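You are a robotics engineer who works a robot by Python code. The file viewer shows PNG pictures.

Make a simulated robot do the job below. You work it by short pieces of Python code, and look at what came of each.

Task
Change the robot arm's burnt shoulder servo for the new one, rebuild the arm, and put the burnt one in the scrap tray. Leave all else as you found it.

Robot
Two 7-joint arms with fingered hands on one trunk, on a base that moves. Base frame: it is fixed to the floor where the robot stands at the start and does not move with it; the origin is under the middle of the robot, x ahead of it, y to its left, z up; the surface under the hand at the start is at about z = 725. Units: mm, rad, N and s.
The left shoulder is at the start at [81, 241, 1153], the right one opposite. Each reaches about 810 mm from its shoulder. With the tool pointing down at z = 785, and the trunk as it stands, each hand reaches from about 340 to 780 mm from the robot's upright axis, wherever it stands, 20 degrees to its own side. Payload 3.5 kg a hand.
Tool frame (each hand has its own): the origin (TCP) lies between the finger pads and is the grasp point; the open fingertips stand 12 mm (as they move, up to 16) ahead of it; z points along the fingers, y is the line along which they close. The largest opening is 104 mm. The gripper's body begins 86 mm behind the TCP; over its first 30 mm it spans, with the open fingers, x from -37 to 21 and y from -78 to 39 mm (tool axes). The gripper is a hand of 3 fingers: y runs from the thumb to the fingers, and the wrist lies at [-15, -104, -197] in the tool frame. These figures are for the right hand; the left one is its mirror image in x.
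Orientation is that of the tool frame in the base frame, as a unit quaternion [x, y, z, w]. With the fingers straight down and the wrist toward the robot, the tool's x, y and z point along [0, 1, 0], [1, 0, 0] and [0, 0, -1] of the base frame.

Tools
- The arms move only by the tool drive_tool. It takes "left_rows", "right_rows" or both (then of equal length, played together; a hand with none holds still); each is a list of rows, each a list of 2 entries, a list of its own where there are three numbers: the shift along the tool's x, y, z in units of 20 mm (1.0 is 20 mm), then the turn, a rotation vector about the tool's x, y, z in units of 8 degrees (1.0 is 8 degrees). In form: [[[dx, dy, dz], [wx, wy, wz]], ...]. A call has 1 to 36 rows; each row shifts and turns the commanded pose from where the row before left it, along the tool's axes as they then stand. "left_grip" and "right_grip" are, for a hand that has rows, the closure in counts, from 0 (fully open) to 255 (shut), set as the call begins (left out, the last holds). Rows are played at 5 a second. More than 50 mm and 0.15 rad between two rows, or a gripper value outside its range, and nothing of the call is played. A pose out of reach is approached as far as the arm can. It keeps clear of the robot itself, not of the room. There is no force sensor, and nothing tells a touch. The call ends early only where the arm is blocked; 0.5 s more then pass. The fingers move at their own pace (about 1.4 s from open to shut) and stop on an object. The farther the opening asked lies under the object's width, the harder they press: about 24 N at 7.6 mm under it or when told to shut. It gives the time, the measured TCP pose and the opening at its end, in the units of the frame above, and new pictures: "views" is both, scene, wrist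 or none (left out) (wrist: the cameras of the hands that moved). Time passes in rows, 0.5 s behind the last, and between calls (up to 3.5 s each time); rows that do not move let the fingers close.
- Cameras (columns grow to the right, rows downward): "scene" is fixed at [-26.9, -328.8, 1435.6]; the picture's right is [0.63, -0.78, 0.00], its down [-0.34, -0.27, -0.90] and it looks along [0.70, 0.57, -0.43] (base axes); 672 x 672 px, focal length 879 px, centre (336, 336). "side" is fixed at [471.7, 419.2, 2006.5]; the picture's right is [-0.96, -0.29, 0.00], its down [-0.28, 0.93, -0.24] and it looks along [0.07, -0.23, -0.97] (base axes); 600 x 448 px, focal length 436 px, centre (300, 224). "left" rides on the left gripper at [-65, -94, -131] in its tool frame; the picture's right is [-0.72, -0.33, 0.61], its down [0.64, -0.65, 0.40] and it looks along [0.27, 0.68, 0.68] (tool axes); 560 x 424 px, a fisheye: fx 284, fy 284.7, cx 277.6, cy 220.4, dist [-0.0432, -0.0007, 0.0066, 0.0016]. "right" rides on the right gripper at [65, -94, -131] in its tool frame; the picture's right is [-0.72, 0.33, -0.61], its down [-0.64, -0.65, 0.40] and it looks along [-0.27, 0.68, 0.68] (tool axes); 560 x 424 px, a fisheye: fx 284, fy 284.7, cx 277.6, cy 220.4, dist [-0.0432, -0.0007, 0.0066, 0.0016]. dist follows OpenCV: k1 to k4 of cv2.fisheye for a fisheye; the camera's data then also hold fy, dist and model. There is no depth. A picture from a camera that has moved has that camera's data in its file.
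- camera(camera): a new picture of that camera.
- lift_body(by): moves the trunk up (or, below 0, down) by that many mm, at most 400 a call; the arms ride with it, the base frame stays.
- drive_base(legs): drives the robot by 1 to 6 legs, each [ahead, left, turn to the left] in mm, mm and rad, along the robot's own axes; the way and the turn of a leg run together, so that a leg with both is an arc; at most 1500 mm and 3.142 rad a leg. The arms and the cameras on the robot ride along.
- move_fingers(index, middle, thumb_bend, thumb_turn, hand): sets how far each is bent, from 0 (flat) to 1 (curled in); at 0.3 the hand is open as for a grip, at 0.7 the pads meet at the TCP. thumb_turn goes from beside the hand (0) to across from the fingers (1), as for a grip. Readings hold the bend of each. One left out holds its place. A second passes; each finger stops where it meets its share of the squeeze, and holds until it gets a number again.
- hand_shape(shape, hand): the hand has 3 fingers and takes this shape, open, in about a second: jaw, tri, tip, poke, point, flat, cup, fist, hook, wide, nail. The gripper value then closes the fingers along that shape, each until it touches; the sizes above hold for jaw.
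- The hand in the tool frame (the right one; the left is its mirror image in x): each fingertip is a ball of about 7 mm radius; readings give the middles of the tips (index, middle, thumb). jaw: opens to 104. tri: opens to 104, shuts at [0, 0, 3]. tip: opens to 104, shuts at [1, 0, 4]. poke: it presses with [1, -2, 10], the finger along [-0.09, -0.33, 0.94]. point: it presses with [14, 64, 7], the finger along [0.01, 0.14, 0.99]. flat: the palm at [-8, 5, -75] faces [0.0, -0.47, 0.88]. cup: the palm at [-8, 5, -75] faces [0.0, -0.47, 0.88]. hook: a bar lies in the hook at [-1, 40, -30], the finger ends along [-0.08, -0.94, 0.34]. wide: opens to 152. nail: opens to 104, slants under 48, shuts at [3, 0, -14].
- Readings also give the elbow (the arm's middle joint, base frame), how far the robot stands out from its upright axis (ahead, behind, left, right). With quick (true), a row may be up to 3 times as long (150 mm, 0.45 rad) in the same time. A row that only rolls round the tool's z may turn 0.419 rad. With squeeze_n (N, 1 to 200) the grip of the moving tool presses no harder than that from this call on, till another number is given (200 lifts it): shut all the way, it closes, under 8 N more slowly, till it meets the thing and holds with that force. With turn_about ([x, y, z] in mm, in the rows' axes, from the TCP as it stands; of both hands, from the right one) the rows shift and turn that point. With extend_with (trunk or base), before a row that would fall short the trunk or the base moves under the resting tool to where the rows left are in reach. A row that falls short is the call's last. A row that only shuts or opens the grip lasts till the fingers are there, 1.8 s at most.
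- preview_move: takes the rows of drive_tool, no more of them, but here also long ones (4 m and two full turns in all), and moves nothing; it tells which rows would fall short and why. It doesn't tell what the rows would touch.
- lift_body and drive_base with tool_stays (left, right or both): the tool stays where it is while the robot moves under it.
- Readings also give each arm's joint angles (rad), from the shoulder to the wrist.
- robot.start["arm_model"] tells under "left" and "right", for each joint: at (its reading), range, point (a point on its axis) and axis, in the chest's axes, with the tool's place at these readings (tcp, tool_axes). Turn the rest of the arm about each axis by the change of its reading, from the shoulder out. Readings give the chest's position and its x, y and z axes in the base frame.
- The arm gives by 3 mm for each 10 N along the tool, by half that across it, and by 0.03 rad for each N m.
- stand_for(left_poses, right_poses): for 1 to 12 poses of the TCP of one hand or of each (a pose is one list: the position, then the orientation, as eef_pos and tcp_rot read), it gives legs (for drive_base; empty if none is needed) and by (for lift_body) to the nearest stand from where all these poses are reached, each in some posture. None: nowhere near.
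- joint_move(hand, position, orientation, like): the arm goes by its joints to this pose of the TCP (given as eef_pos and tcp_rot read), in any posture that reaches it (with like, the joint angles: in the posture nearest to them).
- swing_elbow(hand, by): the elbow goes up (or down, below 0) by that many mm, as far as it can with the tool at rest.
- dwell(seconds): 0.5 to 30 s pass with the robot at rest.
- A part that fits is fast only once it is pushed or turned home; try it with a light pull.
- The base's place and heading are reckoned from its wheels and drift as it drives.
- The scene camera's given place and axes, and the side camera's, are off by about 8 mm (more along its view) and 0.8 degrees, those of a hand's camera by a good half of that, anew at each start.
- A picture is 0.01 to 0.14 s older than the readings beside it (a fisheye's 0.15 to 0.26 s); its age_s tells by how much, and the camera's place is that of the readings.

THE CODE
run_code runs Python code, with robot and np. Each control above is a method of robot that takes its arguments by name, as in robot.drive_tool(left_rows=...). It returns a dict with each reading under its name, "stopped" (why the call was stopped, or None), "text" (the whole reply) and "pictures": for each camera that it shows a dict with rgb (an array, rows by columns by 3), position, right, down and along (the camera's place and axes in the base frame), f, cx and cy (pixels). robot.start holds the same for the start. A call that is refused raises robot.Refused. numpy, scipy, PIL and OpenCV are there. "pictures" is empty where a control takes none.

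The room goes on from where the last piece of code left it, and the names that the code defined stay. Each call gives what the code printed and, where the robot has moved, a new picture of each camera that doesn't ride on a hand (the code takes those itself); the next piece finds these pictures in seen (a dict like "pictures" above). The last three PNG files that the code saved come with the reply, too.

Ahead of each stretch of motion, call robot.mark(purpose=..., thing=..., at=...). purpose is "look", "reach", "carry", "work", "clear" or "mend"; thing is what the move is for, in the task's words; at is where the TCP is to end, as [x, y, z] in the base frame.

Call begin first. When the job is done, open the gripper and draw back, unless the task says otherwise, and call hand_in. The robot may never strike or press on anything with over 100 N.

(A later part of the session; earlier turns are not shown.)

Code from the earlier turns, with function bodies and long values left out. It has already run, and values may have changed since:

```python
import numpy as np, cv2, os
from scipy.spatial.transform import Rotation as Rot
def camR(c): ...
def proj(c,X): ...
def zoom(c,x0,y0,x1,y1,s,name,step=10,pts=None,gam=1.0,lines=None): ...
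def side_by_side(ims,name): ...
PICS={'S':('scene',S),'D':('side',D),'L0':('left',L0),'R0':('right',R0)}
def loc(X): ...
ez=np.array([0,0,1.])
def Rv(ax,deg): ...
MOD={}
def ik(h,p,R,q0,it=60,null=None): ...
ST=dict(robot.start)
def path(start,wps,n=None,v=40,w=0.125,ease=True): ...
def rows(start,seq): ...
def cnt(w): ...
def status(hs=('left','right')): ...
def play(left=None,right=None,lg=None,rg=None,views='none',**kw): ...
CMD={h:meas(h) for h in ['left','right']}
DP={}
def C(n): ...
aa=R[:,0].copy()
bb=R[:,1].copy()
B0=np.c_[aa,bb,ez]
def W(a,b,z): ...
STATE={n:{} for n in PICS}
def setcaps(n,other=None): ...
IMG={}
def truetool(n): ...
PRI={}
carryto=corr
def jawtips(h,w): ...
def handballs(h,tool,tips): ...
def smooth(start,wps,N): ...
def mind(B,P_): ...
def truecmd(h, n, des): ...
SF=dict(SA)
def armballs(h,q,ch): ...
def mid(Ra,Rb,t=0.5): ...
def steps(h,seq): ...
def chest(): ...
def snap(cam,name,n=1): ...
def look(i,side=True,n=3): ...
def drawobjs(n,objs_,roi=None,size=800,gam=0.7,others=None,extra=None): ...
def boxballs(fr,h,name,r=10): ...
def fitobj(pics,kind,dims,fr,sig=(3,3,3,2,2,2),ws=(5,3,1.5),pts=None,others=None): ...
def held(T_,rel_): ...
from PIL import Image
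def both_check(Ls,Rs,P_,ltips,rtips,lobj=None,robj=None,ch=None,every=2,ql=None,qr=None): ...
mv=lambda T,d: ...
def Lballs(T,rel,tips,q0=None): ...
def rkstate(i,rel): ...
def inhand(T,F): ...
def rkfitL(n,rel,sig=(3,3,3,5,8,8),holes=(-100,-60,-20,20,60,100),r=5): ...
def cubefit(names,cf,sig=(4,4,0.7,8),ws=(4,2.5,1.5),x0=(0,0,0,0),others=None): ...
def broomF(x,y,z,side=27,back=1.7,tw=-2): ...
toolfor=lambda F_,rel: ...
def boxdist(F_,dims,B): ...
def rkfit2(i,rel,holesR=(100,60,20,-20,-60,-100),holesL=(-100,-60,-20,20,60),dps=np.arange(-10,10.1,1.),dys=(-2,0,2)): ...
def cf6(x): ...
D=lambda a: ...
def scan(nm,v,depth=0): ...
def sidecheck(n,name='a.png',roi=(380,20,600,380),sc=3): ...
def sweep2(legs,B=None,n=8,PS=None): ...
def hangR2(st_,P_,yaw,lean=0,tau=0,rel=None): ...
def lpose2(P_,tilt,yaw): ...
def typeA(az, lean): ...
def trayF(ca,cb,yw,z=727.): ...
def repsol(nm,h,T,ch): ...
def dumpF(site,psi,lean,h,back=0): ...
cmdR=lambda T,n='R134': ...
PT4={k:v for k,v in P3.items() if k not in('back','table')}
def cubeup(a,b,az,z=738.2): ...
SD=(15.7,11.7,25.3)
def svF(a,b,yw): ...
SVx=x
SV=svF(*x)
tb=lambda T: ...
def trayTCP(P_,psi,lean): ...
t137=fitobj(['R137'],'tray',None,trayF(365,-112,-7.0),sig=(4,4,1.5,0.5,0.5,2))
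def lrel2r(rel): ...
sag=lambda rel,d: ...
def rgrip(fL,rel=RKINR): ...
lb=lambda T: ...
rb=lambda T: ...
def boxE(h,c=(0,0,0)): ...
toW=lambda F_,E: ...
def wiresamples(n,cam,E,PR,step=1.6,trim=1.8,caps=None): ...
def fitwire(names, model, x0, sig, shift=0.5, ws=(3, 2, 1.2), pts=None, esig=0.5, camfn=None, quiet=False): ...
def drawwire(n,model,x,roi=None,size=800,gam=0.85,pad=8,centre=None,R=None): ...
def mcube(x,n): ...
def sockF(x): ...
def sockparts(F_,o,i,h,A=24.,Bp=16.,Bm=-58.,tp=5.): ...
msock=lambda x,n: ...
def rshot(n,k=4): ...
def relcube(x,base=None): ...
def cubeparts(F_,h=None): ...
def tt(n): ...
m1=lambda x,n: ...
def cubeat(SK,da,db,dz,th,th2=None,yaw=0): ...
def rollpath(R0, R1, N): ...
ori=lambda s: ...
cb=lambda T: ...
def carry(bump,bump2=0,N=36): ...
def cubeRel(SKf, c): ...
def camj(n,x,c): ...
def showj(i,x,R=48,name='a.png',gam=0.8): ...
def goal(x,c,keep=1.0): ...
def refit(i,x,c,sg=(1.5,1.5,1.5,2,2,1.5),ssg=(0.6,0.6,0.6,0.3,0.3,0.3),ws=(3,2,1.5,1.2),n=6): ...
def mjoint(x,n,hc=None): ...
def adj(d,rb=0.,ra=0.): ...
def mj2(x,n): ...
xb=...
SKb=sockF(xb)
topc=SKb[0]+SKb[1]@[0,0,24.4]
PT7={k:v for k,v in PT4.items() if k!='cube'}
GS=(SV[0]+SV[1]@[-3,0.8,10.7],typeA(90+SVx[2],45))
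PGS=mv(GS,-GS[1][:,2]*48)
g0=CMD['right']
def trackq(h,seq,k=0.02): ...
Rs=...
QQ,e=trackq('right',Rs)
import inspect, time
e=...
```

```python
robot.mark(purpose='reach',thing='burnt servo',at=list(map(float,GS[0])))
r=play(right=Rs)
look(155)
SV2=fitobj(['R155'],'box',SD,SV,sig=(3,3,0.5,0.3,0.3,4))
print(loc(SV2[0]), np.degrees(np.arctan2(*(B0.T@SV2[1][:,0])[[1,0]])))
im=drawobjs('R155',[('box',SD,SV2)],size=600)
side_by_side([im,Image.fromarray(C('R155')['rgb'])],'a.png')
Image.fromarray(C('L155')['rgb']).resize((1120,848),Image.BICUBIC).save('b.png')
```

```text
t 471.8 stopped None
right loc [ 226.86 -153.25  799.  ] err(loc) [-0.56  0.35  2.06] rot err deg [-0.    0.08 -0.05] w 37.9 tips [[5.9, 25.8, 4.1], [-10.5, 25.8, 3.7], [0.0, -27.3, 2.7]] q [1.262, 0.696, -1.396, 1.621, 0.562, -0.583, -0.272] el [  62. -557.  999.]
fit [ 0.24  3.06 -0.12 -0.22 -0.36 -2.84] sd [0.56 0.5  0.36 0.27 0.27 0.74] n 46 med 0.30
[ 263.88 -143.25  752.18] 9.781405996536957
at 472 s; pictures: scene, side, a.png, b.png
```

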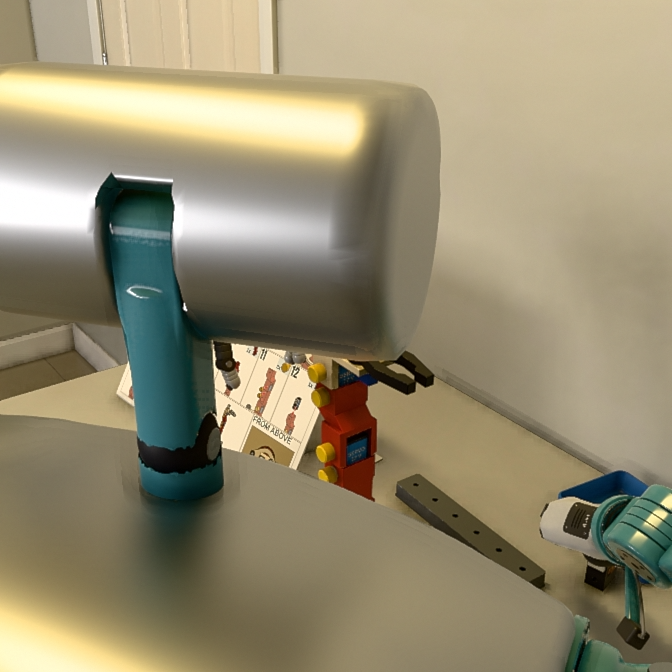

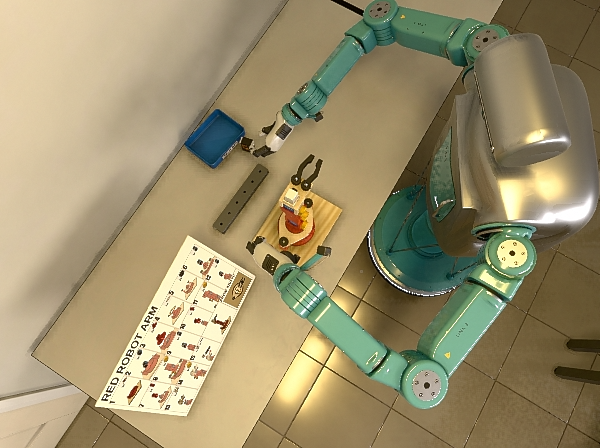

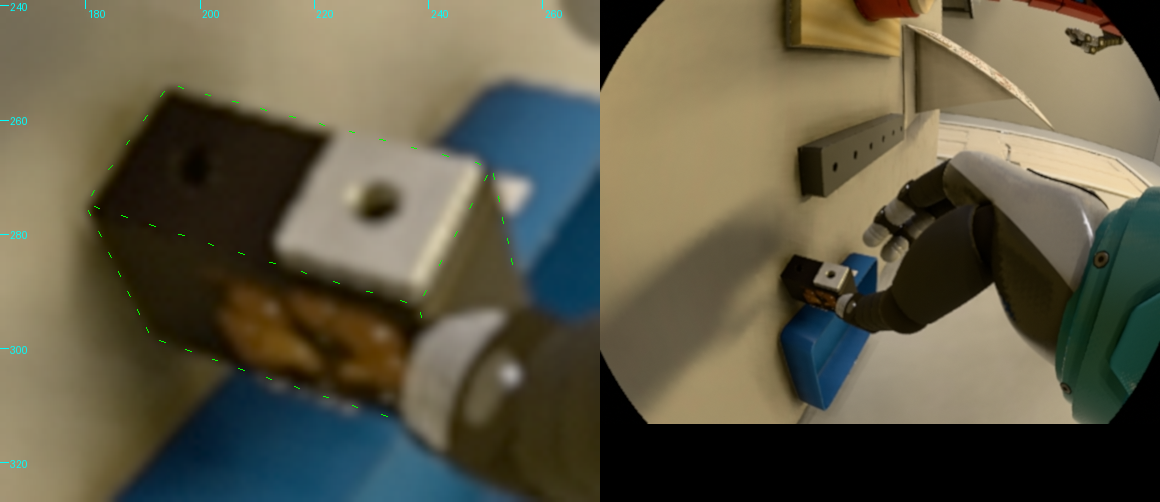

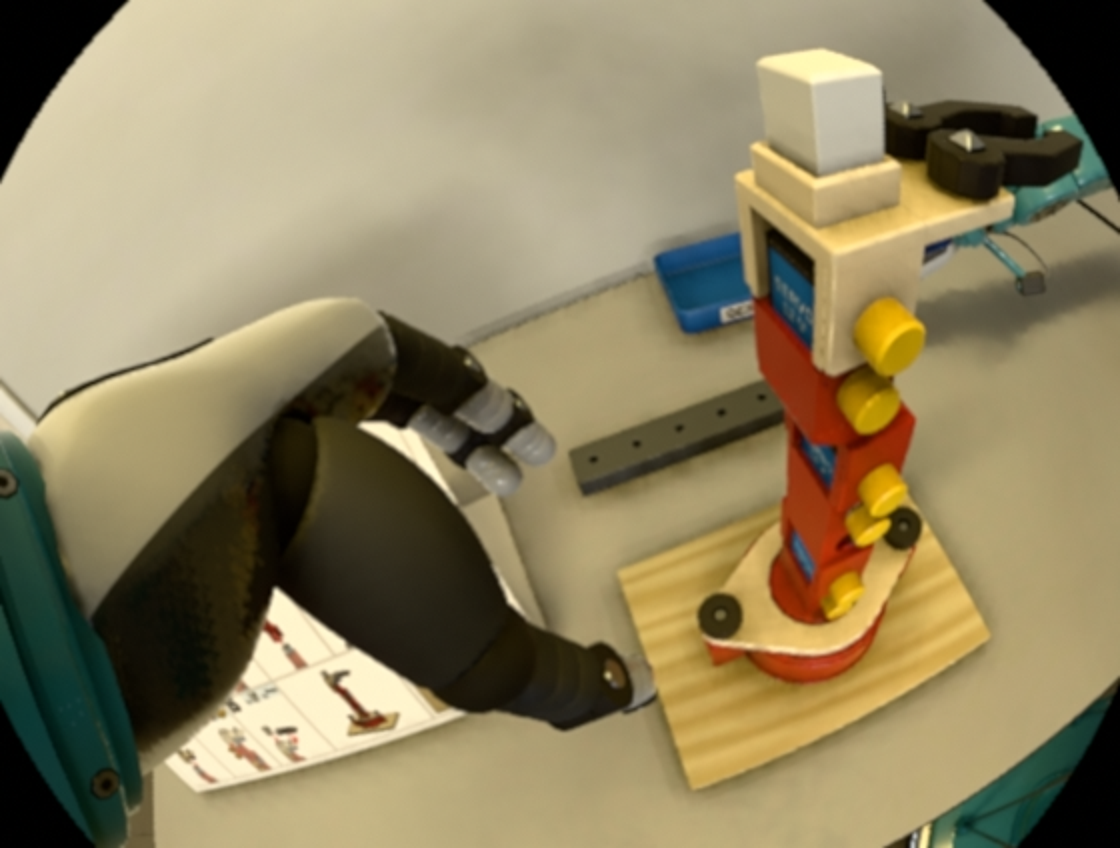

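```python
print(PT7.keys())
for k in PT7:
    if 'tray' in k or 'burnt' in k: print(k,PT7[k])
tt_=truetool('R155'); print(loc(tt_[0])-loc(CMD['right'][0]), np.degrees(Rot.from_matrix(tt_[1]@CMD['right'][1].T).as_rotvec()))
```

```text
dict_keys(['board', '_hous', '_plate', 'postA', 'nutA', 'postB', 'nutB', 'sock', 'lo', 'sv', 'hn', 'hf', 'burnt', 'chN', 'chF', 'chN2', 'chF2', 'link', '_link2', '_servo2', 'elo', 'eup', 'wlo', 'wup', 'slant', 'wsock', 'wfork', 'brack', 'blue', 'jaws', 'card', 'cardback', 'wall', 'tray', 'rack', 'collar', 'cam'])
burnt ('box', array([791.83, -77.84, 752.3 ]), array([[ 1.  ,  0.03,  0.  ],
       [-0.03,  1.  ,  0.  ],
       [ 0.  ,  0.  ,  1.  ]]), array([19.3, 11.7, 25.3]))
tray ('box', array([899.05, -70.83, 742.64]), array([[ 0.93,  0.37,  0.  ],
       [-0.37,  0.93,  0.  ],
       [ 0.  ,  0.  ,  1.  ]]), array([60. , 80. , 15.5]))
[-0.9   0.46  1.6 ] [-0.07  0.04 -0.1 ]
at 472 s; pictures: none, as the robot has not moved
```

```python
from scipy.optimize import least_squares
def onz(n,uv,z):
    cam=C(n); f=lambda x:proj(cam,W(x[0],x[1],z)[None])[0]-uv
    return least_squares(f,[260,-145]).x
for uv in ((180.5,275.5),(191.5,298.5),(194,254.5)): print(onz('R155',np.array(uv),727.).round(1))
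for F in (SV,SV2):
    print([loc(F[0]+F[1]@(np.array(SD)*s)).round(1)[:2].tolist() for s in ((-1,-1,-1),(1,-1,-1),(-1,1,-1))])
# tray as walls
Rt=PT7['tray'][2]; ct=PT7['tray'][1]
PTW={'near':('box',ct-Rt[:,0]*58,Rt,np.array([2,80,15.5])),'far':('box',ct+Rt[:,0]*58,Rt,np.array([2,80,15.5])),'l':('box',ct+Rt[:,1]*78,Rt,np.array([60,2,15.5])),'r':('box',ct-Rt[:,1]*78,Rt,np.array([60,2,15.5]))}
for a in (345,350,355,360):
  for az,ln in ((101,45),(90,45),(83,45)):
    T=(W(a-3,-118,766),typeA(az,ln)); q,e=trackq('right',path(CMD['right'],[(W(290,-135,830),T[1]),T]))
    print(a,az,mind(handballs('right',T,jawtips('right',44)),PTW),round(e,1),q[-1].round(2))
zoom(C('R155'),160,230,300,420,5,'a.png',gam=0.7)
```

```text
[ 251.6 -157.3]
[ 281.8 -152.3]
[ 246.3 -135.8]
[[250.9, -161.2], [281.5, -154.3], [245.8, -138.3]]
[[250.6, -157.5], [281.5, -152.2], [246.6, -134.5]]
345 101 (3, 'near', 'index') 0.0 [ 1.38  0.33 -1.49  0.74  1.57 -0.3  -1.28]
345 90 (7, 'near', 'index') 0.0 [ 1.34  0.31 -1.4   0.82  0.78 -0.39 -0.49]
345 83 (10, 'near', 'index') 0.0 [ 1.3   0.27 -1.3   0.82  0.51 -0.5  -0.25]
350 101 (7, 'near', 'index') 0.0 [ 1.37  0.31 -1.44  0.68  1.62 -0.32 -1.39]
350 90 (11, 'near', 'index') 0.0 [ 1.35  0.3  -1.4   0.77  0.84 -0.37 -0.55]
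350 83 (13, 'near', 'index') 0.0 [ 1.31  0.25 -1.31  0.78  0.55 -0.47 -0.29]
355 101 (10, 'near', 'index') 0.0 [ 1.36  0.28 -1.39  0.62  1.69 -0.34 -1.49]
355 90 (14, 'near', 'index') 0.0 [ 1.36  0.28 -1.41  0.72  0.92 -0.35 -0.61]
355 83 (17, 'near', 'index') 0.0 [ 1.32  0.24 -1.31  0.73  0.59 -0.45 -0.33]
360 101 (13, 'near', 'index') 0.0 [ 1.36  0.25 -1.35  0.55  1.75 -0.37 -1.61]
360 90 (17, 'near', 'index') 0.0 [ 1.37  0.26 -1.42  0.67  1.   -0.33 -0.69]
360 83 (20, 'near', 'index') 0.0 [ 1.33  0.22 -1.32  0.67  0.63 -0.43 -0.37]
at 472 s; pictures: a.png
```

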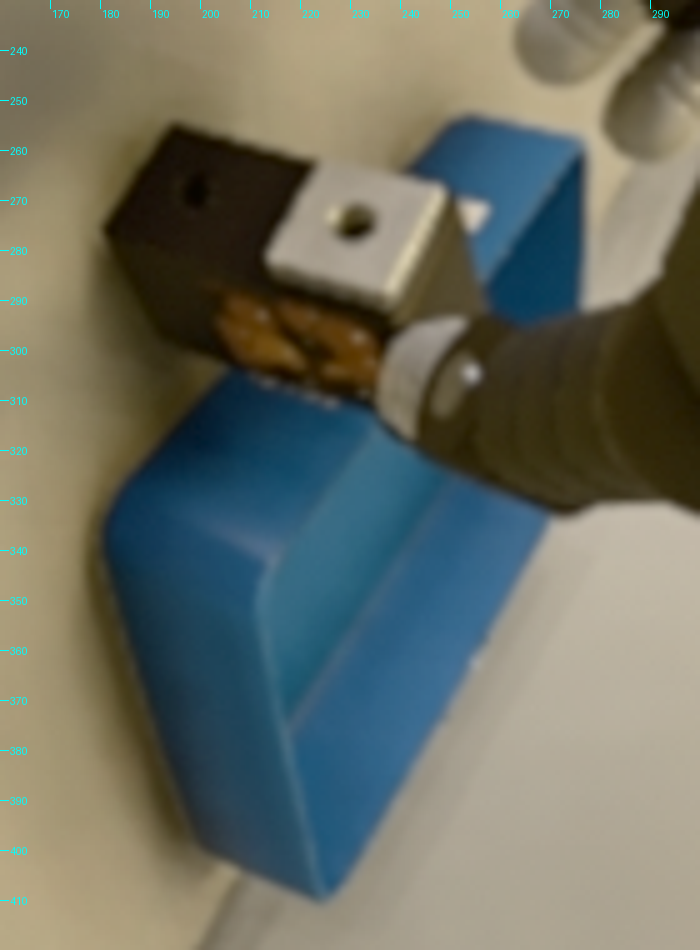

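```python
Rg=typeA(100.3,45); ax=B0@Rv(ez,10.3)[:,0]
des=(W(264.0,-143.6,764)-3*ax,Rg)
GS2=truecmd('right','R155',des)
seq=path(CMD['right'],[GS2],v=14)
print(len(seq),loc(GS2[0]))
Pb={'burnt':('box',SV2[0],SV2[1],np.array(SD)),'tray':PT7['tray'],'rack':PT7['rack']}
for T in seq: print(mind(handballs('right',T,jawtips('right',42)),Pb),end=' ')
robot.mark(purpose='reach',thing='burnt servo',at=list(map(float,GS2[0])))
r=play(right=seq,rg=cnt(44))
r=play(right=[CMD['right']],rg=cnt(10),squeeze_n=10)
rshot('R156')
SV3=fitobj(['R156'],'box',SD,SV2,sig=(2,2,0.5,0.5,0.5,3))
im=drawobjs('R156',[('box',SD,SV3)],size=600)
side_by_side([im,Image.fromarray(C('R156')['rgb'])],'a.png')
```

```text
6 [ 261.93 -144.63  762.4 ]
(20, 'burnt', 'index') (13, 'burnt', 'index') (7, 'burnt', 'index') (6, 'burnt', 'index') (7, 'burnt', 'index') (7, 'burnt', 'index') t 473.7 stopped None
right loc [ 263.36 -146.69  763.9 ] err(loc) [ 1.43 -2.06  1.5 ] rot err deg [-0.06  0.23  0.06] w 42.9 tips [[6.6, 28.8, 3.8], [-11.2, 29.6, 4.3], [0.5, -29.6, 2.7]] q [1.253, 0.595, -1.426, 1.367, 0.604, -0.452, -0.332] el [  64. -527.  988.]
t 475.0 stopped None
right loc [ 263.48 -146.76  763.9 ] err(loc) [ 1.55 -2.13  1.5 ] rot err deg [-0.06  0.23  0.06] w 22.8 tips [[7.4, 17.2, 3.4], [-10.5, 17.1, 2.4], [-0.4, -18.0, 2.2]] q [1.253, 0.595, -1.426, 1.367, 0.604, -0.452, -0.332] el [  64. -527.  988.]
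fit [ 0.34 -1.51  0.18 -0.34 -0.31 -1.56] sd [0.49 0.53 0.35 0.45 0.4  1.32] n 30 med 0.32
at 475 s; pictures: scene, side, a.png
```

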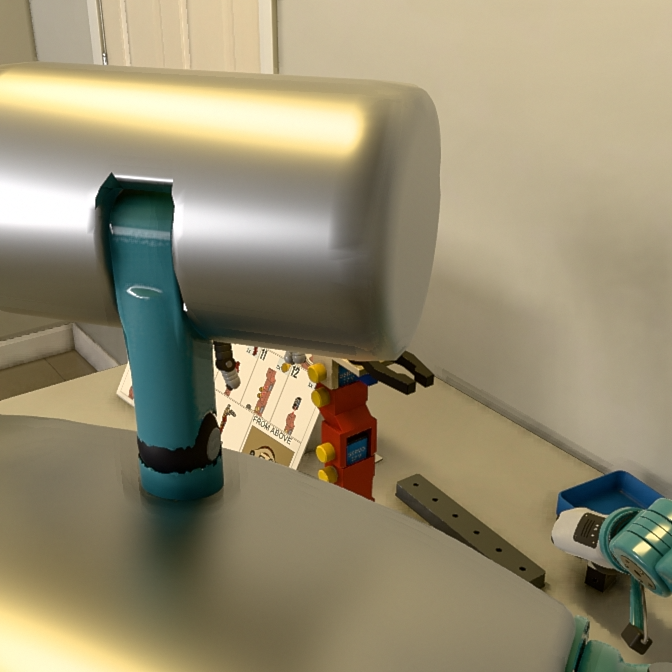

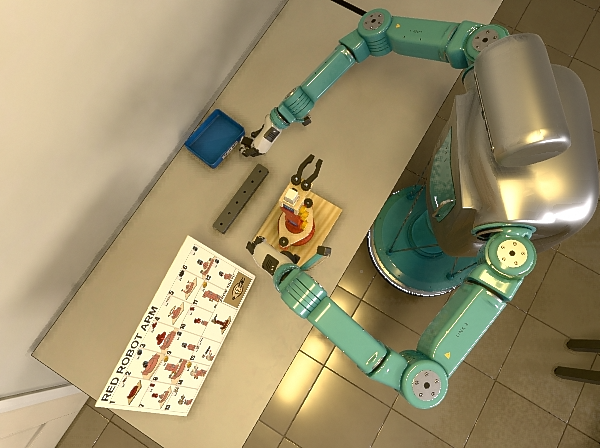

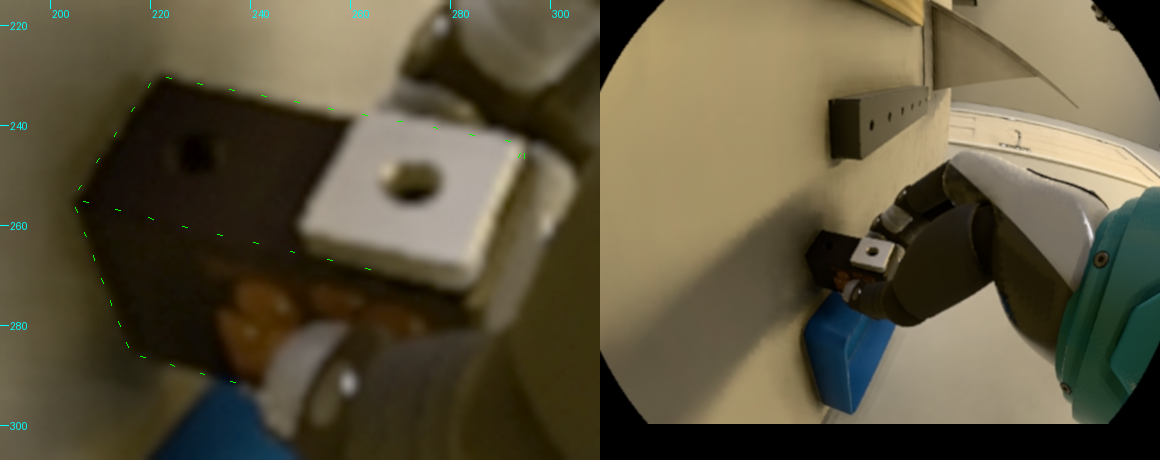

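```python
G0=CMD['right']; rel=inhand(truetool('R156'),SV3); gl=loc(G0[0])
Rp=typeA(87,45)
PL=(W(355,-117,gl[2]+3.2),Rp)
wps=[(W(gl[0]+2,gl[1]+1,gl[2]+38),Rg),(W(gl[0]+25,gl[1]+8,gl[2]+54),typeA(97,45)),(W(340,-121,gl[2]+52),typeA(89,45)),(W(354,-117,gl[2]+30),Rp),PL]
seq=smooth(G0,wps,16)
print(steps('right',seq))
off=(truetool('R156')[0]-G0[0])
for T in seq:
    F=held((T[0]+off,T[1]),rel)
    print(loc(T[0]).round(), loc(F[0]).round(1), mind(boxballs(F,SD,'sv',3),PTW), mind(handballs('right',T,jawtips('right',23)),PTW))
pv=robot.preview_move(right_rows=rows(G0,seq)); print(pv['text'][:400])
```

```text
(np.float64(18.1), np.float64(0.042))
[ 262. -145.  765.] [ 264.3 -144.7  754.5] (19, 'near', 'sv') (23, 'near', 'thumb')
[ 262. -145.  772.] [ 264.3 -144.7  761.9] (19, 'near', 'sv') (25, 'near', 'thumb')
[ 262. -144.  781.] [ 264.6 -144.5  770.6] (19, 'near', 'sv') (29, 'near', 'thumb')
[ 263. -144.  792.] [ 265.3 -144.2  781.7] (18, 'near', 'sv') (35, 'near', 'thumb')
[ 264. -143.  802.] [ 266.7 -143.6  792. ] (20, 'near', 'sv') (42, 'near', 'thumb')
[ 275. -140.  813.] [ 277.8 -140.2  802.6] (21, 'near', 'sv') (47, 'near', 'thumb')
[ 291. -136.  816.] [ 293.  -135.7  806.4] (23, 'near', 'sv') (46, 'near', 'index')
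[ 308. -130.  816.] [ 310.  -130.8  806.1] (23, 'near', 'sv') (43, 'near', 'index')
[ 325. -125.  816.] [ 327.4 -125.7  805.5] (23, 'near', 'sv') (44, 'near', 'index')
[ 339. -121.  815.] [ 341.1 -121.8  804.5] (28, 'near', 'sv') (48, 'near', 'index')
[ 349. -118.  807.] [ 351.2 -118.9  796.5] (31, 'near', 'sv') (46, 'near', 'index')
[ 354. -117.  793.] [ 356.5 -117.5  782.7] (32, 'near', 'sv') (37, 'near', 'index')
[ 355. -117.  782.] [ 357.1 -117.3  771.9] (32, 'near', 'sv') (29, 'near', 'index')
[ 355. -117.  774.] [ 357.4 -117.3  763.9] (32, 'near', 'sv') (23, 'near', 'index')
[ 355. -117.  767.] [ 357.5 -117.4  757.5] (33, 'near', 'sv') (18, 'near', 'index')
[ 355. -117.  766.] [ 357.5 -117.5  755.6] (33, 'near', 'sv') (17, 'near', 'index')
every row is in reach
right fingertips at the last pose, as now bent (base frame): [[890.0, -59.0, 760.0], [902.0, -62.0, 772.0], [884.0, -92.0, 765.0]]
at 475 s; pictures: scene, side
```

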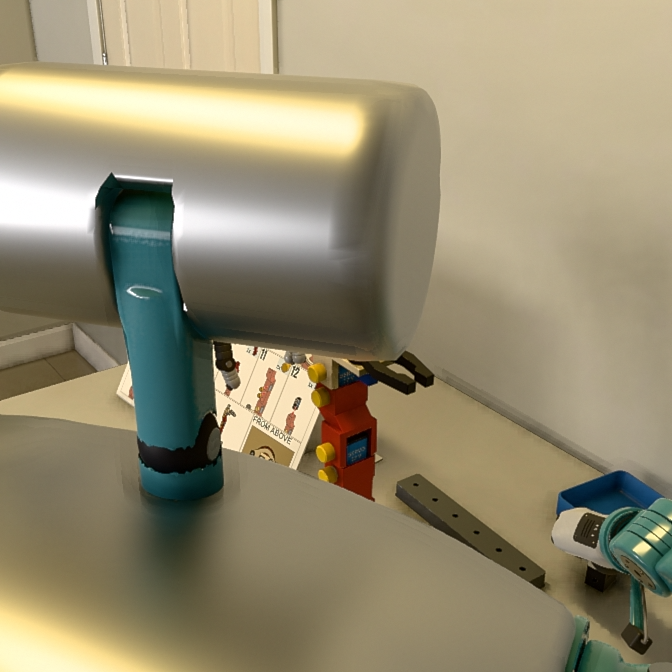

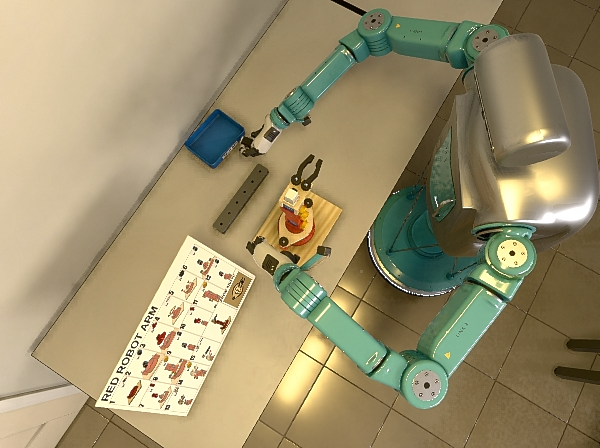

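```python
robot.mark(purpose='carry',thing='burnt servo',at=list(map(float,PL[0])))
r=play(right=seq)
rshot('R157')
SV4=held(truetool('R157'),rel); print(loc(SV4[0]), (B0.T@SV4[1]).round(3))
im=drawobjs('R157',[('box',SD,SV4)],size=600,roi=(170,190,350,370))
side_by_side([im,Image.fromarray(C('R157')['rgb'])],'a.png')
```

```text
t 478.6 stopped None
right loc [ 352.72 -117.82  767.5 ] err(loc) [-2.28 -0.82  1.9 ] rot err deg [0.15 0.04 0.18] w 22.3 tips [[7.4, 17.2, 3.4], [-11.1, 16.7, 4.6], [-0.4, -18.0, 2.2]] q [1.365, 0.265, -1.431, 0.723, 0.791, -0.374, -0.445] el [  50. -426. 1003.]
[ 354.43 -116.26  755.99] [[ 1.    0.09 -0.01]
 [-0.09  1.    0.01]
 [ 0.01 -0.01  1.  ]]
at 479 s; pictures: scene, side, a.png
```

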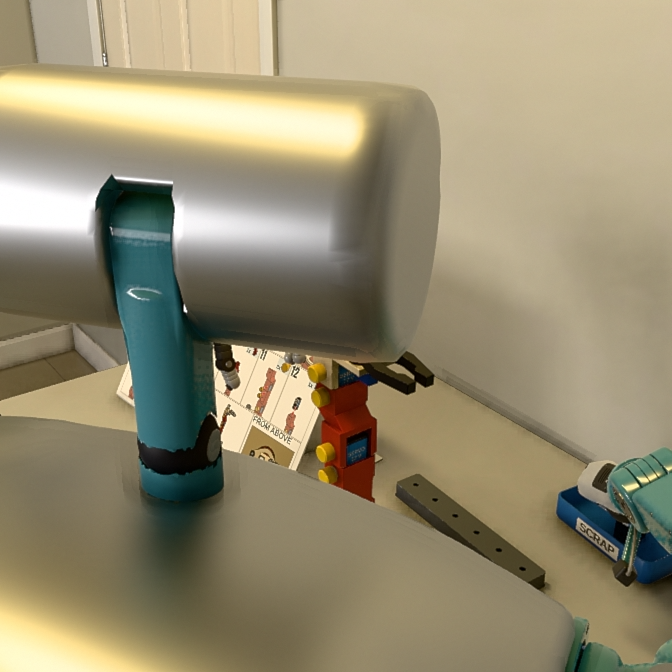

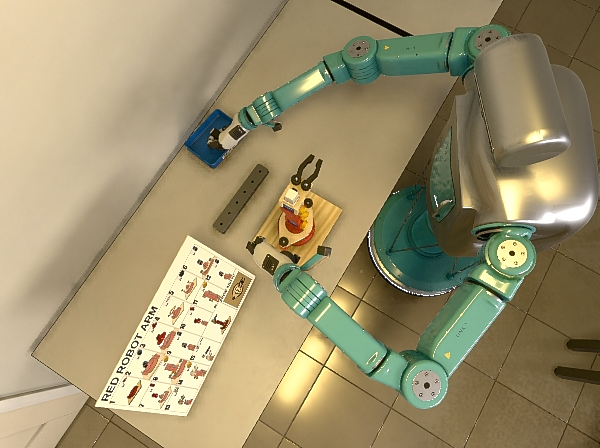

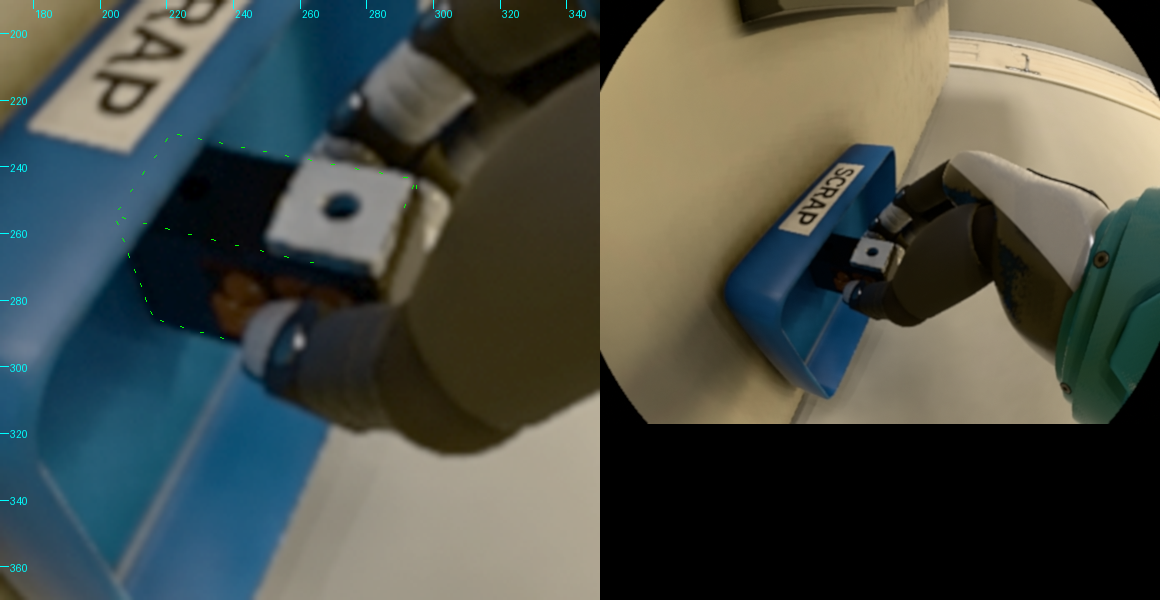

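```python
print([k for k in PICS if k.startswith('S') or k.startswith('D')])
snap('scene','S157',4); snap('side','D157',4)
def camv(n):
    c=PICS[n][1]; return c['position'].round(1),c['along'].round(3)
for n in ('S','S110','S157','D','D157'): print(n,camv(n))
def crop_at(n,X,r,size=480,gam=0.8):
    cam=C(n) if n in STATE or n in DP else PICS[n][1]
    uv=proj(cam,X[None])[0]; return zoom(PICS[n][1],uv[0]-r,uv[1]-r,uv[0]+r,uv[1]+r,size/(2*r),None,gam=gam,step=20)
X=W(0,-40,1050)
side_by_side([crop_at(n,X,80) for n in ('S','S110','S157')],'a.png')
side_by_side([crop_at(n,W(0,-20,1000),60,size=600) for n in ('D','D157')],'b.png')
```

```text
['S', 'D', 'S1', 'S4', 'S7', 'S10', 'D10', 'S15', 'D15', 'S16', 'S17', 'S18', 'S19', 'S20', 'S25', 'S26', 'S27', 'S28', 'S29', 'S31', 'D32', 'S32', 'D34', 'S34', 'D35', 'S35', 'D36', 'S36', 'S38', 'D38', 'D39', 'S39', 'D43', 'D44', 'D45', 'D46', 'D47', 'D48', 'D49', 'D50', 'D51', 'D52', 'D53', 'D54', 'D55', 'D56', 'D57', 'D58', 'D59', 'S59', 'D60', 'D61', 'D62', 'D63', 'D64', 'D65', 'D66', 'D67', 'D68', 'S68', 'S69', 'S70', 'S71', 'S72', 'S73', 'S74', 'S75', 'S76', 'D76', 'S80', 'S81', 'S82', 'S83', 'S84', 'S85', 'D85', 'S86', 'D86', 'D87', 'D89', 'D93', 'S93', 'D94', 'S94', 'D96', 'D97', 'D98', 'S98', 'D99', 'D100', 'S100', 'D101', 'D102', 'D103', 'D104', 'D105', 'D106', 'D107', 'D108', 'D109', 'D110', 'S110', 'D111', 'D129', 'D130', 'D131', 'D132', 'D133', 'D134', 'D135', 'S135', 'D136', 'D137', 'D141', 'D142', 'D155']
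S (array([ -26.9, -328.8, 1435.6]), array([ 0.7 ,  0.56, -0.43]))
S110 (array([ -26.8, -328.8, 1435.6]), array([ 0.7 ,  0.56, -0.43]))
S157 (array([ -26.9, -328.8, 1435.6]), array([ 0.7 ,  0.56, -0.43]))
D (array([ 471.7,  419.2, 2006.5]), array([ 0.07, -0.23, -0.97]))
D157 (array([ 471.7,  419.2, 2006.5]), array([ 0.07, -0.23, -0.97]))
at 479 s; pictures: a.png, b.png
```

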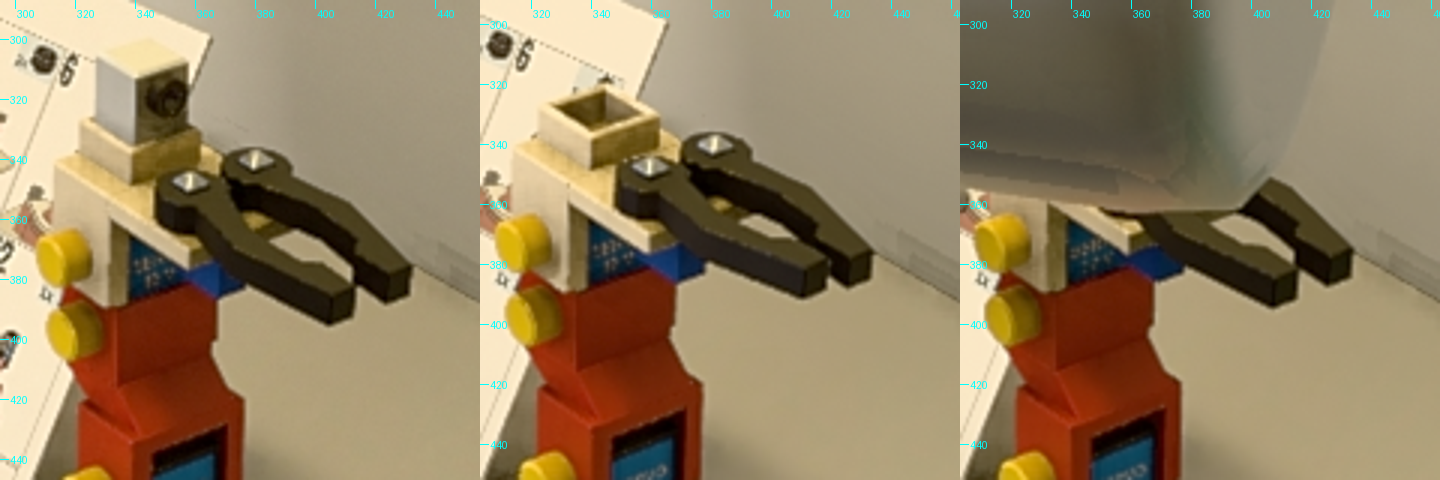

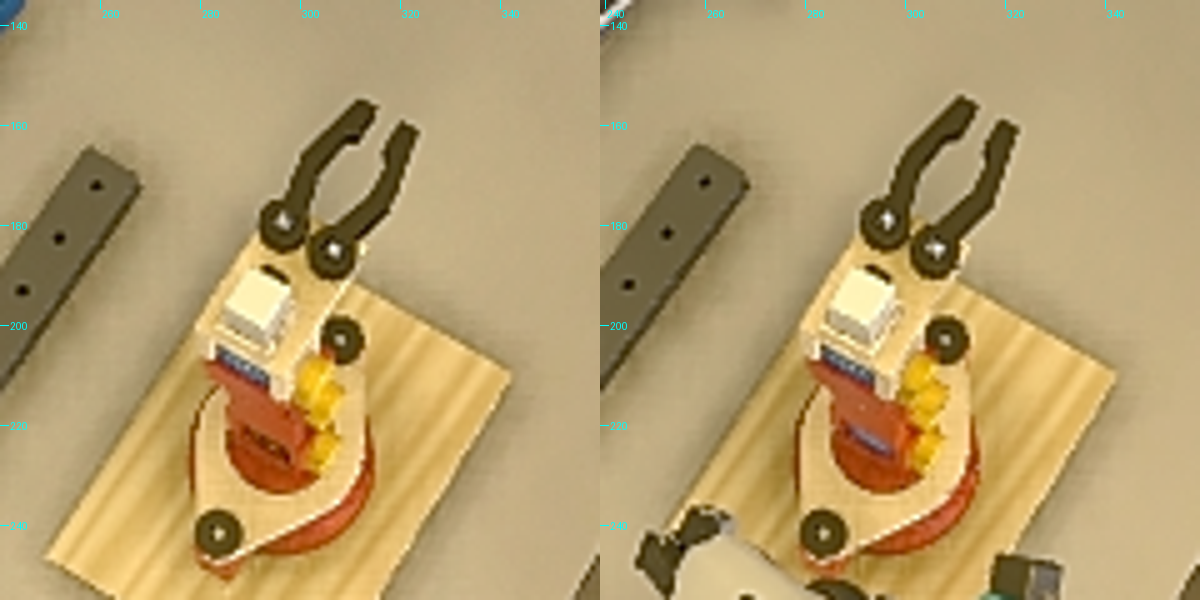

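```python
import cv2
def al(n,ref='S',roi=(305,365,345,405)):
    A=PICS[ref][1]['rgb'].astype(np.float32); Bm=PICS[n][1]['rgb'].astype(np.float32)
    x0,y0,x1,y1=roi; k=6
    t=cv2.resize(A[y0:y1,x0:x1],None,fx=k,fy=k,interpolation=cv2.INTER_CUBIC); s=cv2.resize(Bm[y0-12:y1+12,x0-12:x1+12],None,fx=k,fy=k,interpolation=cv2.INTER_CUBIC)
    m=cv2.matchTemplate(s,t,cv2.TM_CCOEFF_NORMED); _,mx,_,p=cv2.minMaxLoc(m); d=np.array(p)/k-12
    M=np.float32([[1,0,-d[0]],[0,1,-d[1]]]); return cv2.warpAffine(PICS[n][1]['rgb'],M,Bm.shape[1::-1],flags=cv2.INTER_CUBIC),d,mx
ims=[]
for n in ('S','S110','S157'):
    im,d,mx=al(n); print(n,d,mx); ims.append(zoom(im,335,325,440,405,4.6,None,gam=0.65))
side_by_side(ims,'a.png')
for nm,roi in (('far tip',(417,372,435,390)),('near tip',(392,378,415,398)),('elbow pins',(310,440,340,485)),('card',(250,380,285,420))):
    print(nm,[(n,al(n,roi=roi)[1].round(2).tolist(),round(al(n,roi=roi)[2],2)) for n in ('S100','S110','S135','S157')])
ims=[]
for n in ('D','D110','D142','D157'):
    im,d,mx=al(n,'D',(280,186,312,216)); print(n,d,mx); ims.append(zoom(im,280,148,330,215,7.5,None,gam=0.8))
side_by_side(ims,'b.png')
```

```text
S [0. 0.] 0.99988853931427
S110 [ 0.83 -0.17] 0.98175048828125
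S157 [ 0.5  -0.17] 0.972110390663147
far tip [('S100', [4.0, -10.0], 0.33), ('S110', [1.83, -0.33], 0.99), ('S135', [8.0, -2.83], 0.62), ('S157', [1.83, -0.83], 0.99)]
near tip [('S100', [-7.5, -12.0], 0.05), ('S110', [5.0, -3.5], 0.91), ('S135', [-8.0, -0.67], 0.3), ('S157', [2.17, -0.83], 0.99)]
elbow pins [('S100', [0.67, 0.17], 0.83), ('S110', [0.83, 0.17], 0.96), ('S135', [0.33, -0.17], 0.6), ('S157', [0.83, 0.0], 0.95)]
card [('S100', [0.0, 0.0], 1.0), ('S110', [0.0, 0.0], 1.0), ('S135', [-12.0, 12.0], 0.17), ('S157', [0.0, 0.0], 1.0)]
D [0. 0.] 0.9990214109420776
D110 [-0.17 -0.33] 0.8076213598251343
D142 [-0.17 -0.33] 0.800792932510376
D157 [-0.17 -0.17] 0.9569398760795593
at 479 s; pictures: a.png, b.png
```

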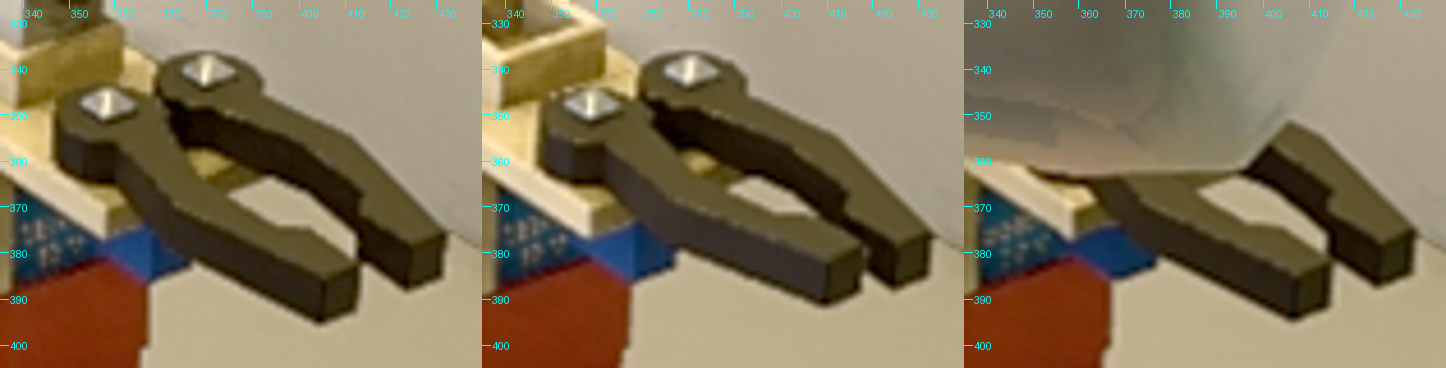

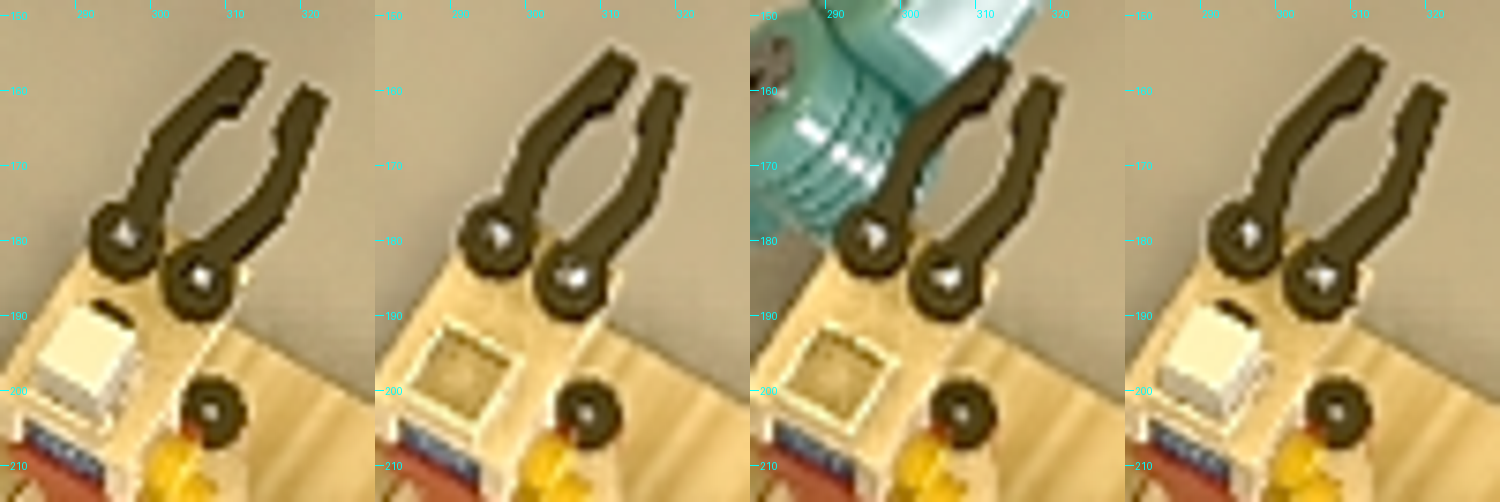

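```python
snap('left','L157',8)
print(loc(PICS['L2'][1]['position']).round(), loc(PICS['L157'][1]['position']).round())
c=PICS['L157'][1]
a=zoom(c,355,15,545,135,4.2,None,gam=1.2,step=20); b=zoom(c,370,215,480,335,4.2,None,gam=0.7,step=20)
side_by_side([a,b],'a.png')
Image.fromarray(PICS['L2'][1]['rgb']).resize((1120,848),Image.BICUBIC).save('b.png')
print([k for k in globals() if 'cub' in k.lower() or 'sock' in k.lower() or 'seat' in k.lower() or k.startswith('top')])
```

```text
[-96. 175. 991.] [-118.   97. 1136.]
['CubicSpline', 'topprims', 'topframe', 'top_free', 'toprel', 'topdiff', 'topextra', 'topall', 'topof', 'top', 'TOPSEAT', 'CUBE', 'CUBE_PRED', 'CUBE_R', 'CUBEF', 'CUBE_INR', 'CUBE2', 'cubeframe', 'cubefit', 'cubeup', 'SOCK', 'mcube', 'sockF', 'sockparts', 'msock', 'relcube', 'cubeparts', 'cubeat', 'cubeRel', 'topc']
at 479 s; pictures: a.png, b.png
```

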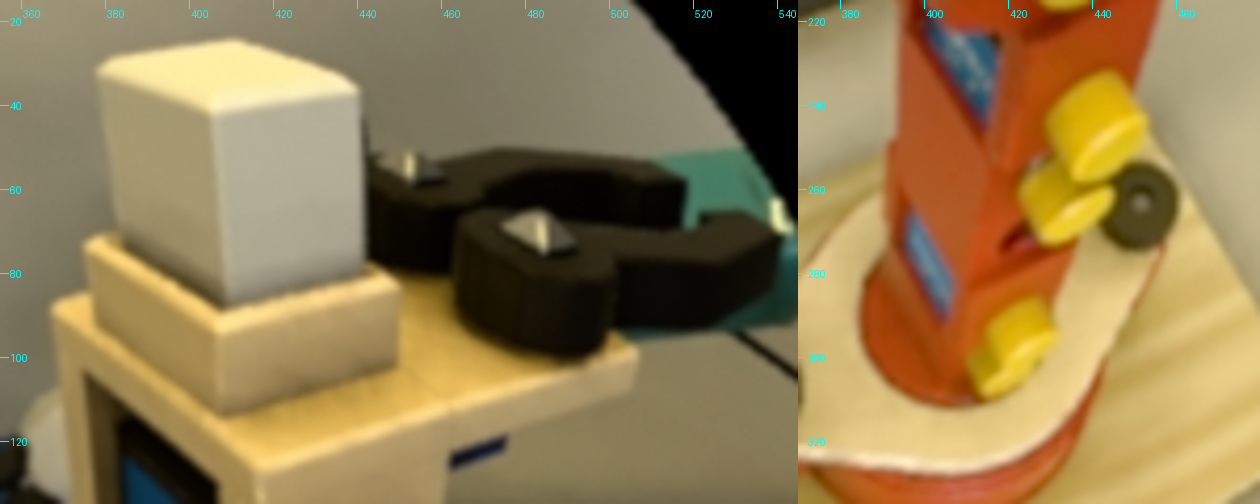

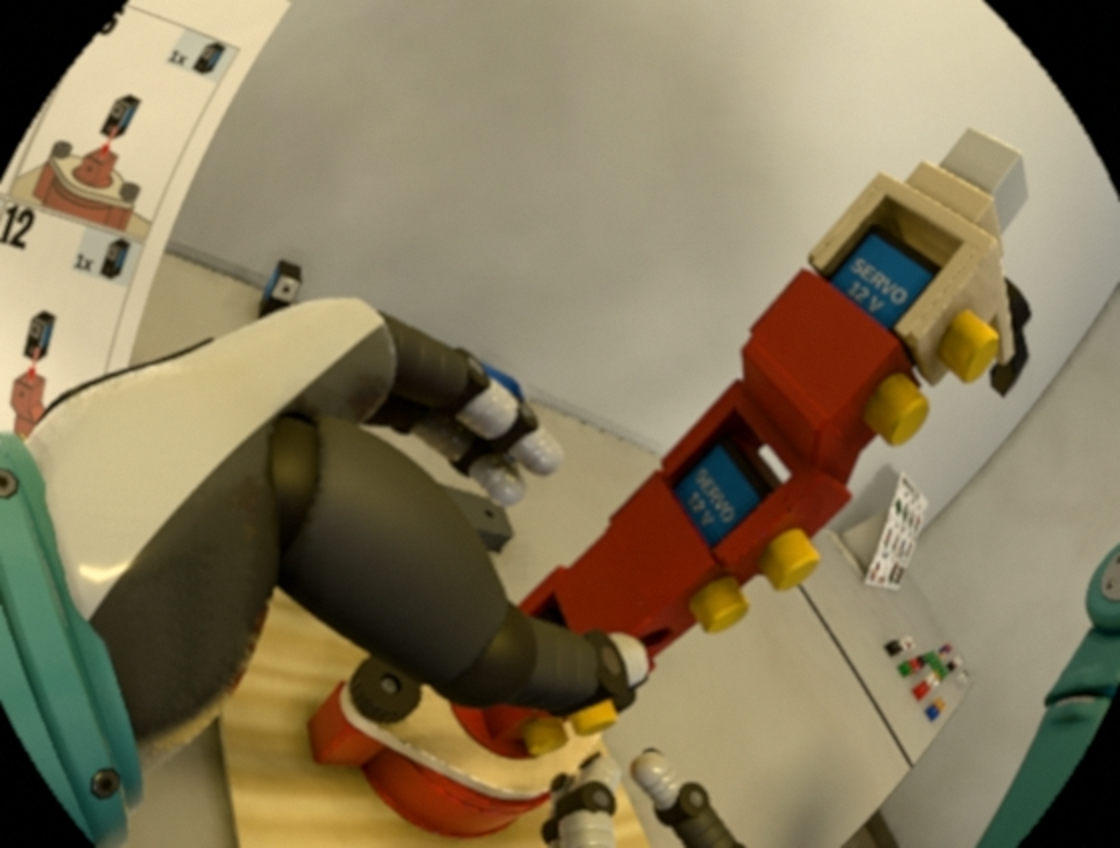

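```python
n='L157'; STATE[n]=dict(SF); IMG.pop(n,None); c=PICS[n][1]; PRI[n]=np.r_[camR(c).T@(c['toolr'][0]-c['tool'][0])*0.5,0,0,0]; DP[n]=PRI[n].copy(); setcaps(n,[])
mjoint.top=True
x0=np.r_[xb[:6],0,0,-9.2,0,0,0]
xf=fitwire([n],lambda x,n:mjoint(x,n),x0,[1.5,1.5,1.5,.7,.7,1.5,.7,.7,.7,2,2,2.5],shift=1.0)
drawwire(n,lambda x,n:mjoint(x,n),xf,roi=(360,15,470,125),gam=1.1).save('a.png')
```

```text
fit [   0.61   14.75 1068.56   -0.27   -0.39    0.92   -1.12   -0.95   -8.54    0.99    2.55   -0.04] 
 sd [0.41 0.46 0.45 0.2  0.25 0.18 0.37 0.29 0.2  0.31 0.31 0.3 ] n 273 med 0.27 {'L157': [0.3, 0.5]}
at 479 s; pictures: a.png
```

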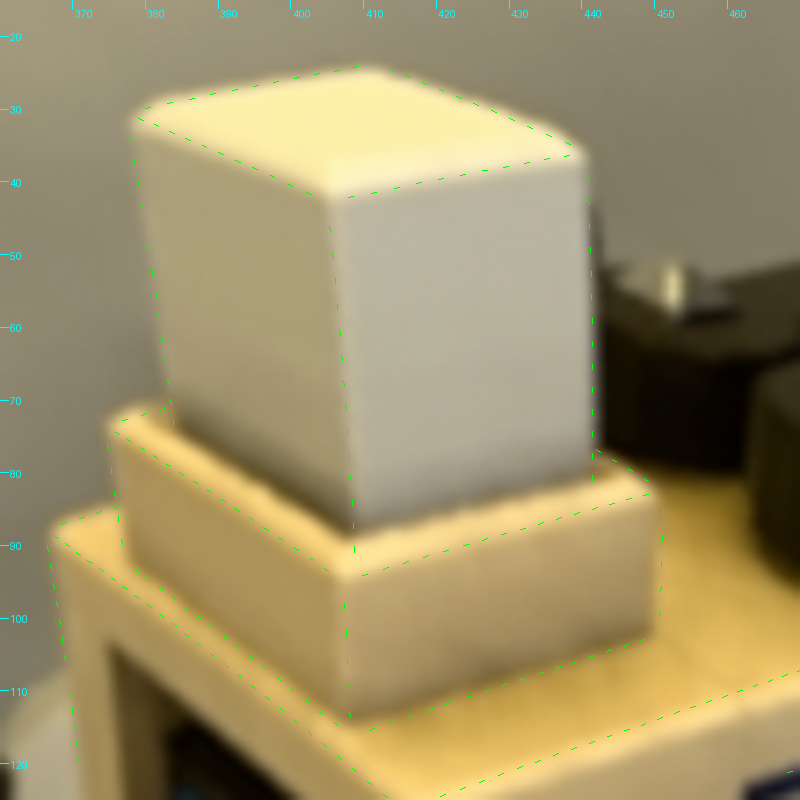

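```python
snap('side','D158',12)
from scipy.ndimage import map_coordinates, gaussian_filter
def sub(n,ref,mask_pts):
    A=gaussian_filter(PICS[ref][1]['rgb'].astype(float),(0.5,0.5,0)); Bm=gaussian_filter(PICS[n][1]['rgb'].astype(float),(0.5,0.5,0))
    yy,xx=mask_pts; a=A[yy,xx]
    def f(d):
        b=np.stack([map_coordinates(Bm[...,k],[yy+d[1],xx+d[0]],order=3) for k in range(3)],1); return (b*d[2]+d[3]-a).ravel()
    r=least_squares(f,[0,0,1,0],diff_step=None,x_scale=[1,1,.1,10]); return r.x[:2].round(2).tolist(),round(float(np.sqrt(np.mean(r.fun**2))),1)
def disc(cx,cy,r):
    yy,xx=np.mgrid[:448,:600]; m=(xx+.5-cx)**2+(yy+.5-cy)**2<r*r; return yy[m],xx[m]
for ref in ('D','D10'):
  print(ref)
  for nm,d in (('cube',(291.5,195.5,7)),('lens',(295,190,3.5)),('hubF',(296.5,180,6)),('hubN',(306.5,186,6)),('br corner',(281,200,4)),('wrist servo',(289,208,5)),('pins',(303,211,6)),('tipF',(312,157,5)),('tipN',(321,162,5)),('nutA',(308,203,5))):
    print('  ',nm,sub('D158',ref,disc(*d)))
side_by_side([zoom(PICS[n][1],274,170,316,222,11,None,gam=1.6) for n in ('D','D10','D158')],'a.png')
```

```text
D
   cube ([-0.07, -0.09], 7.6)
   lens ([-0.31, -0.17], 5.3)
   hubF ([-0.5, -0.28], 14.1)
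   hubN ([-0.52, -0.27], 12.6)
   br corner ([-0.08, -0.09], 11.0)
   wrist servo ([-0.2, -0.23], 10.4)
   pins ([-0.1, -0.24], 13.5)
   tipF ([-0.84, -0.45], 6.6)
   tipN ([-0.99, -0.46], 5.1)
   nutA ([-0.14, -0.01], 8.8)
D10
   cube ([0.34, 1.24], 35.4)
   lens ([3.58, -0.72], 23.6)
   hubF ([-0.49, 0.43], 30.0)
   hubN ([-2.54, 0.72], 28.6)
   br corner ([-0.49, 0.09], 34.5)
   wrist servo ([6.66, 12.22], 35.8)
   pins ([1.29, 1.57], 43.8)
   tipF ([9.64, -5.5], 0.9)
   tipN ([5.59, -5.77], 1.6)
   nutA ([0.34, 0.17], 35.2)
at 479 s; pictures: a.png
```

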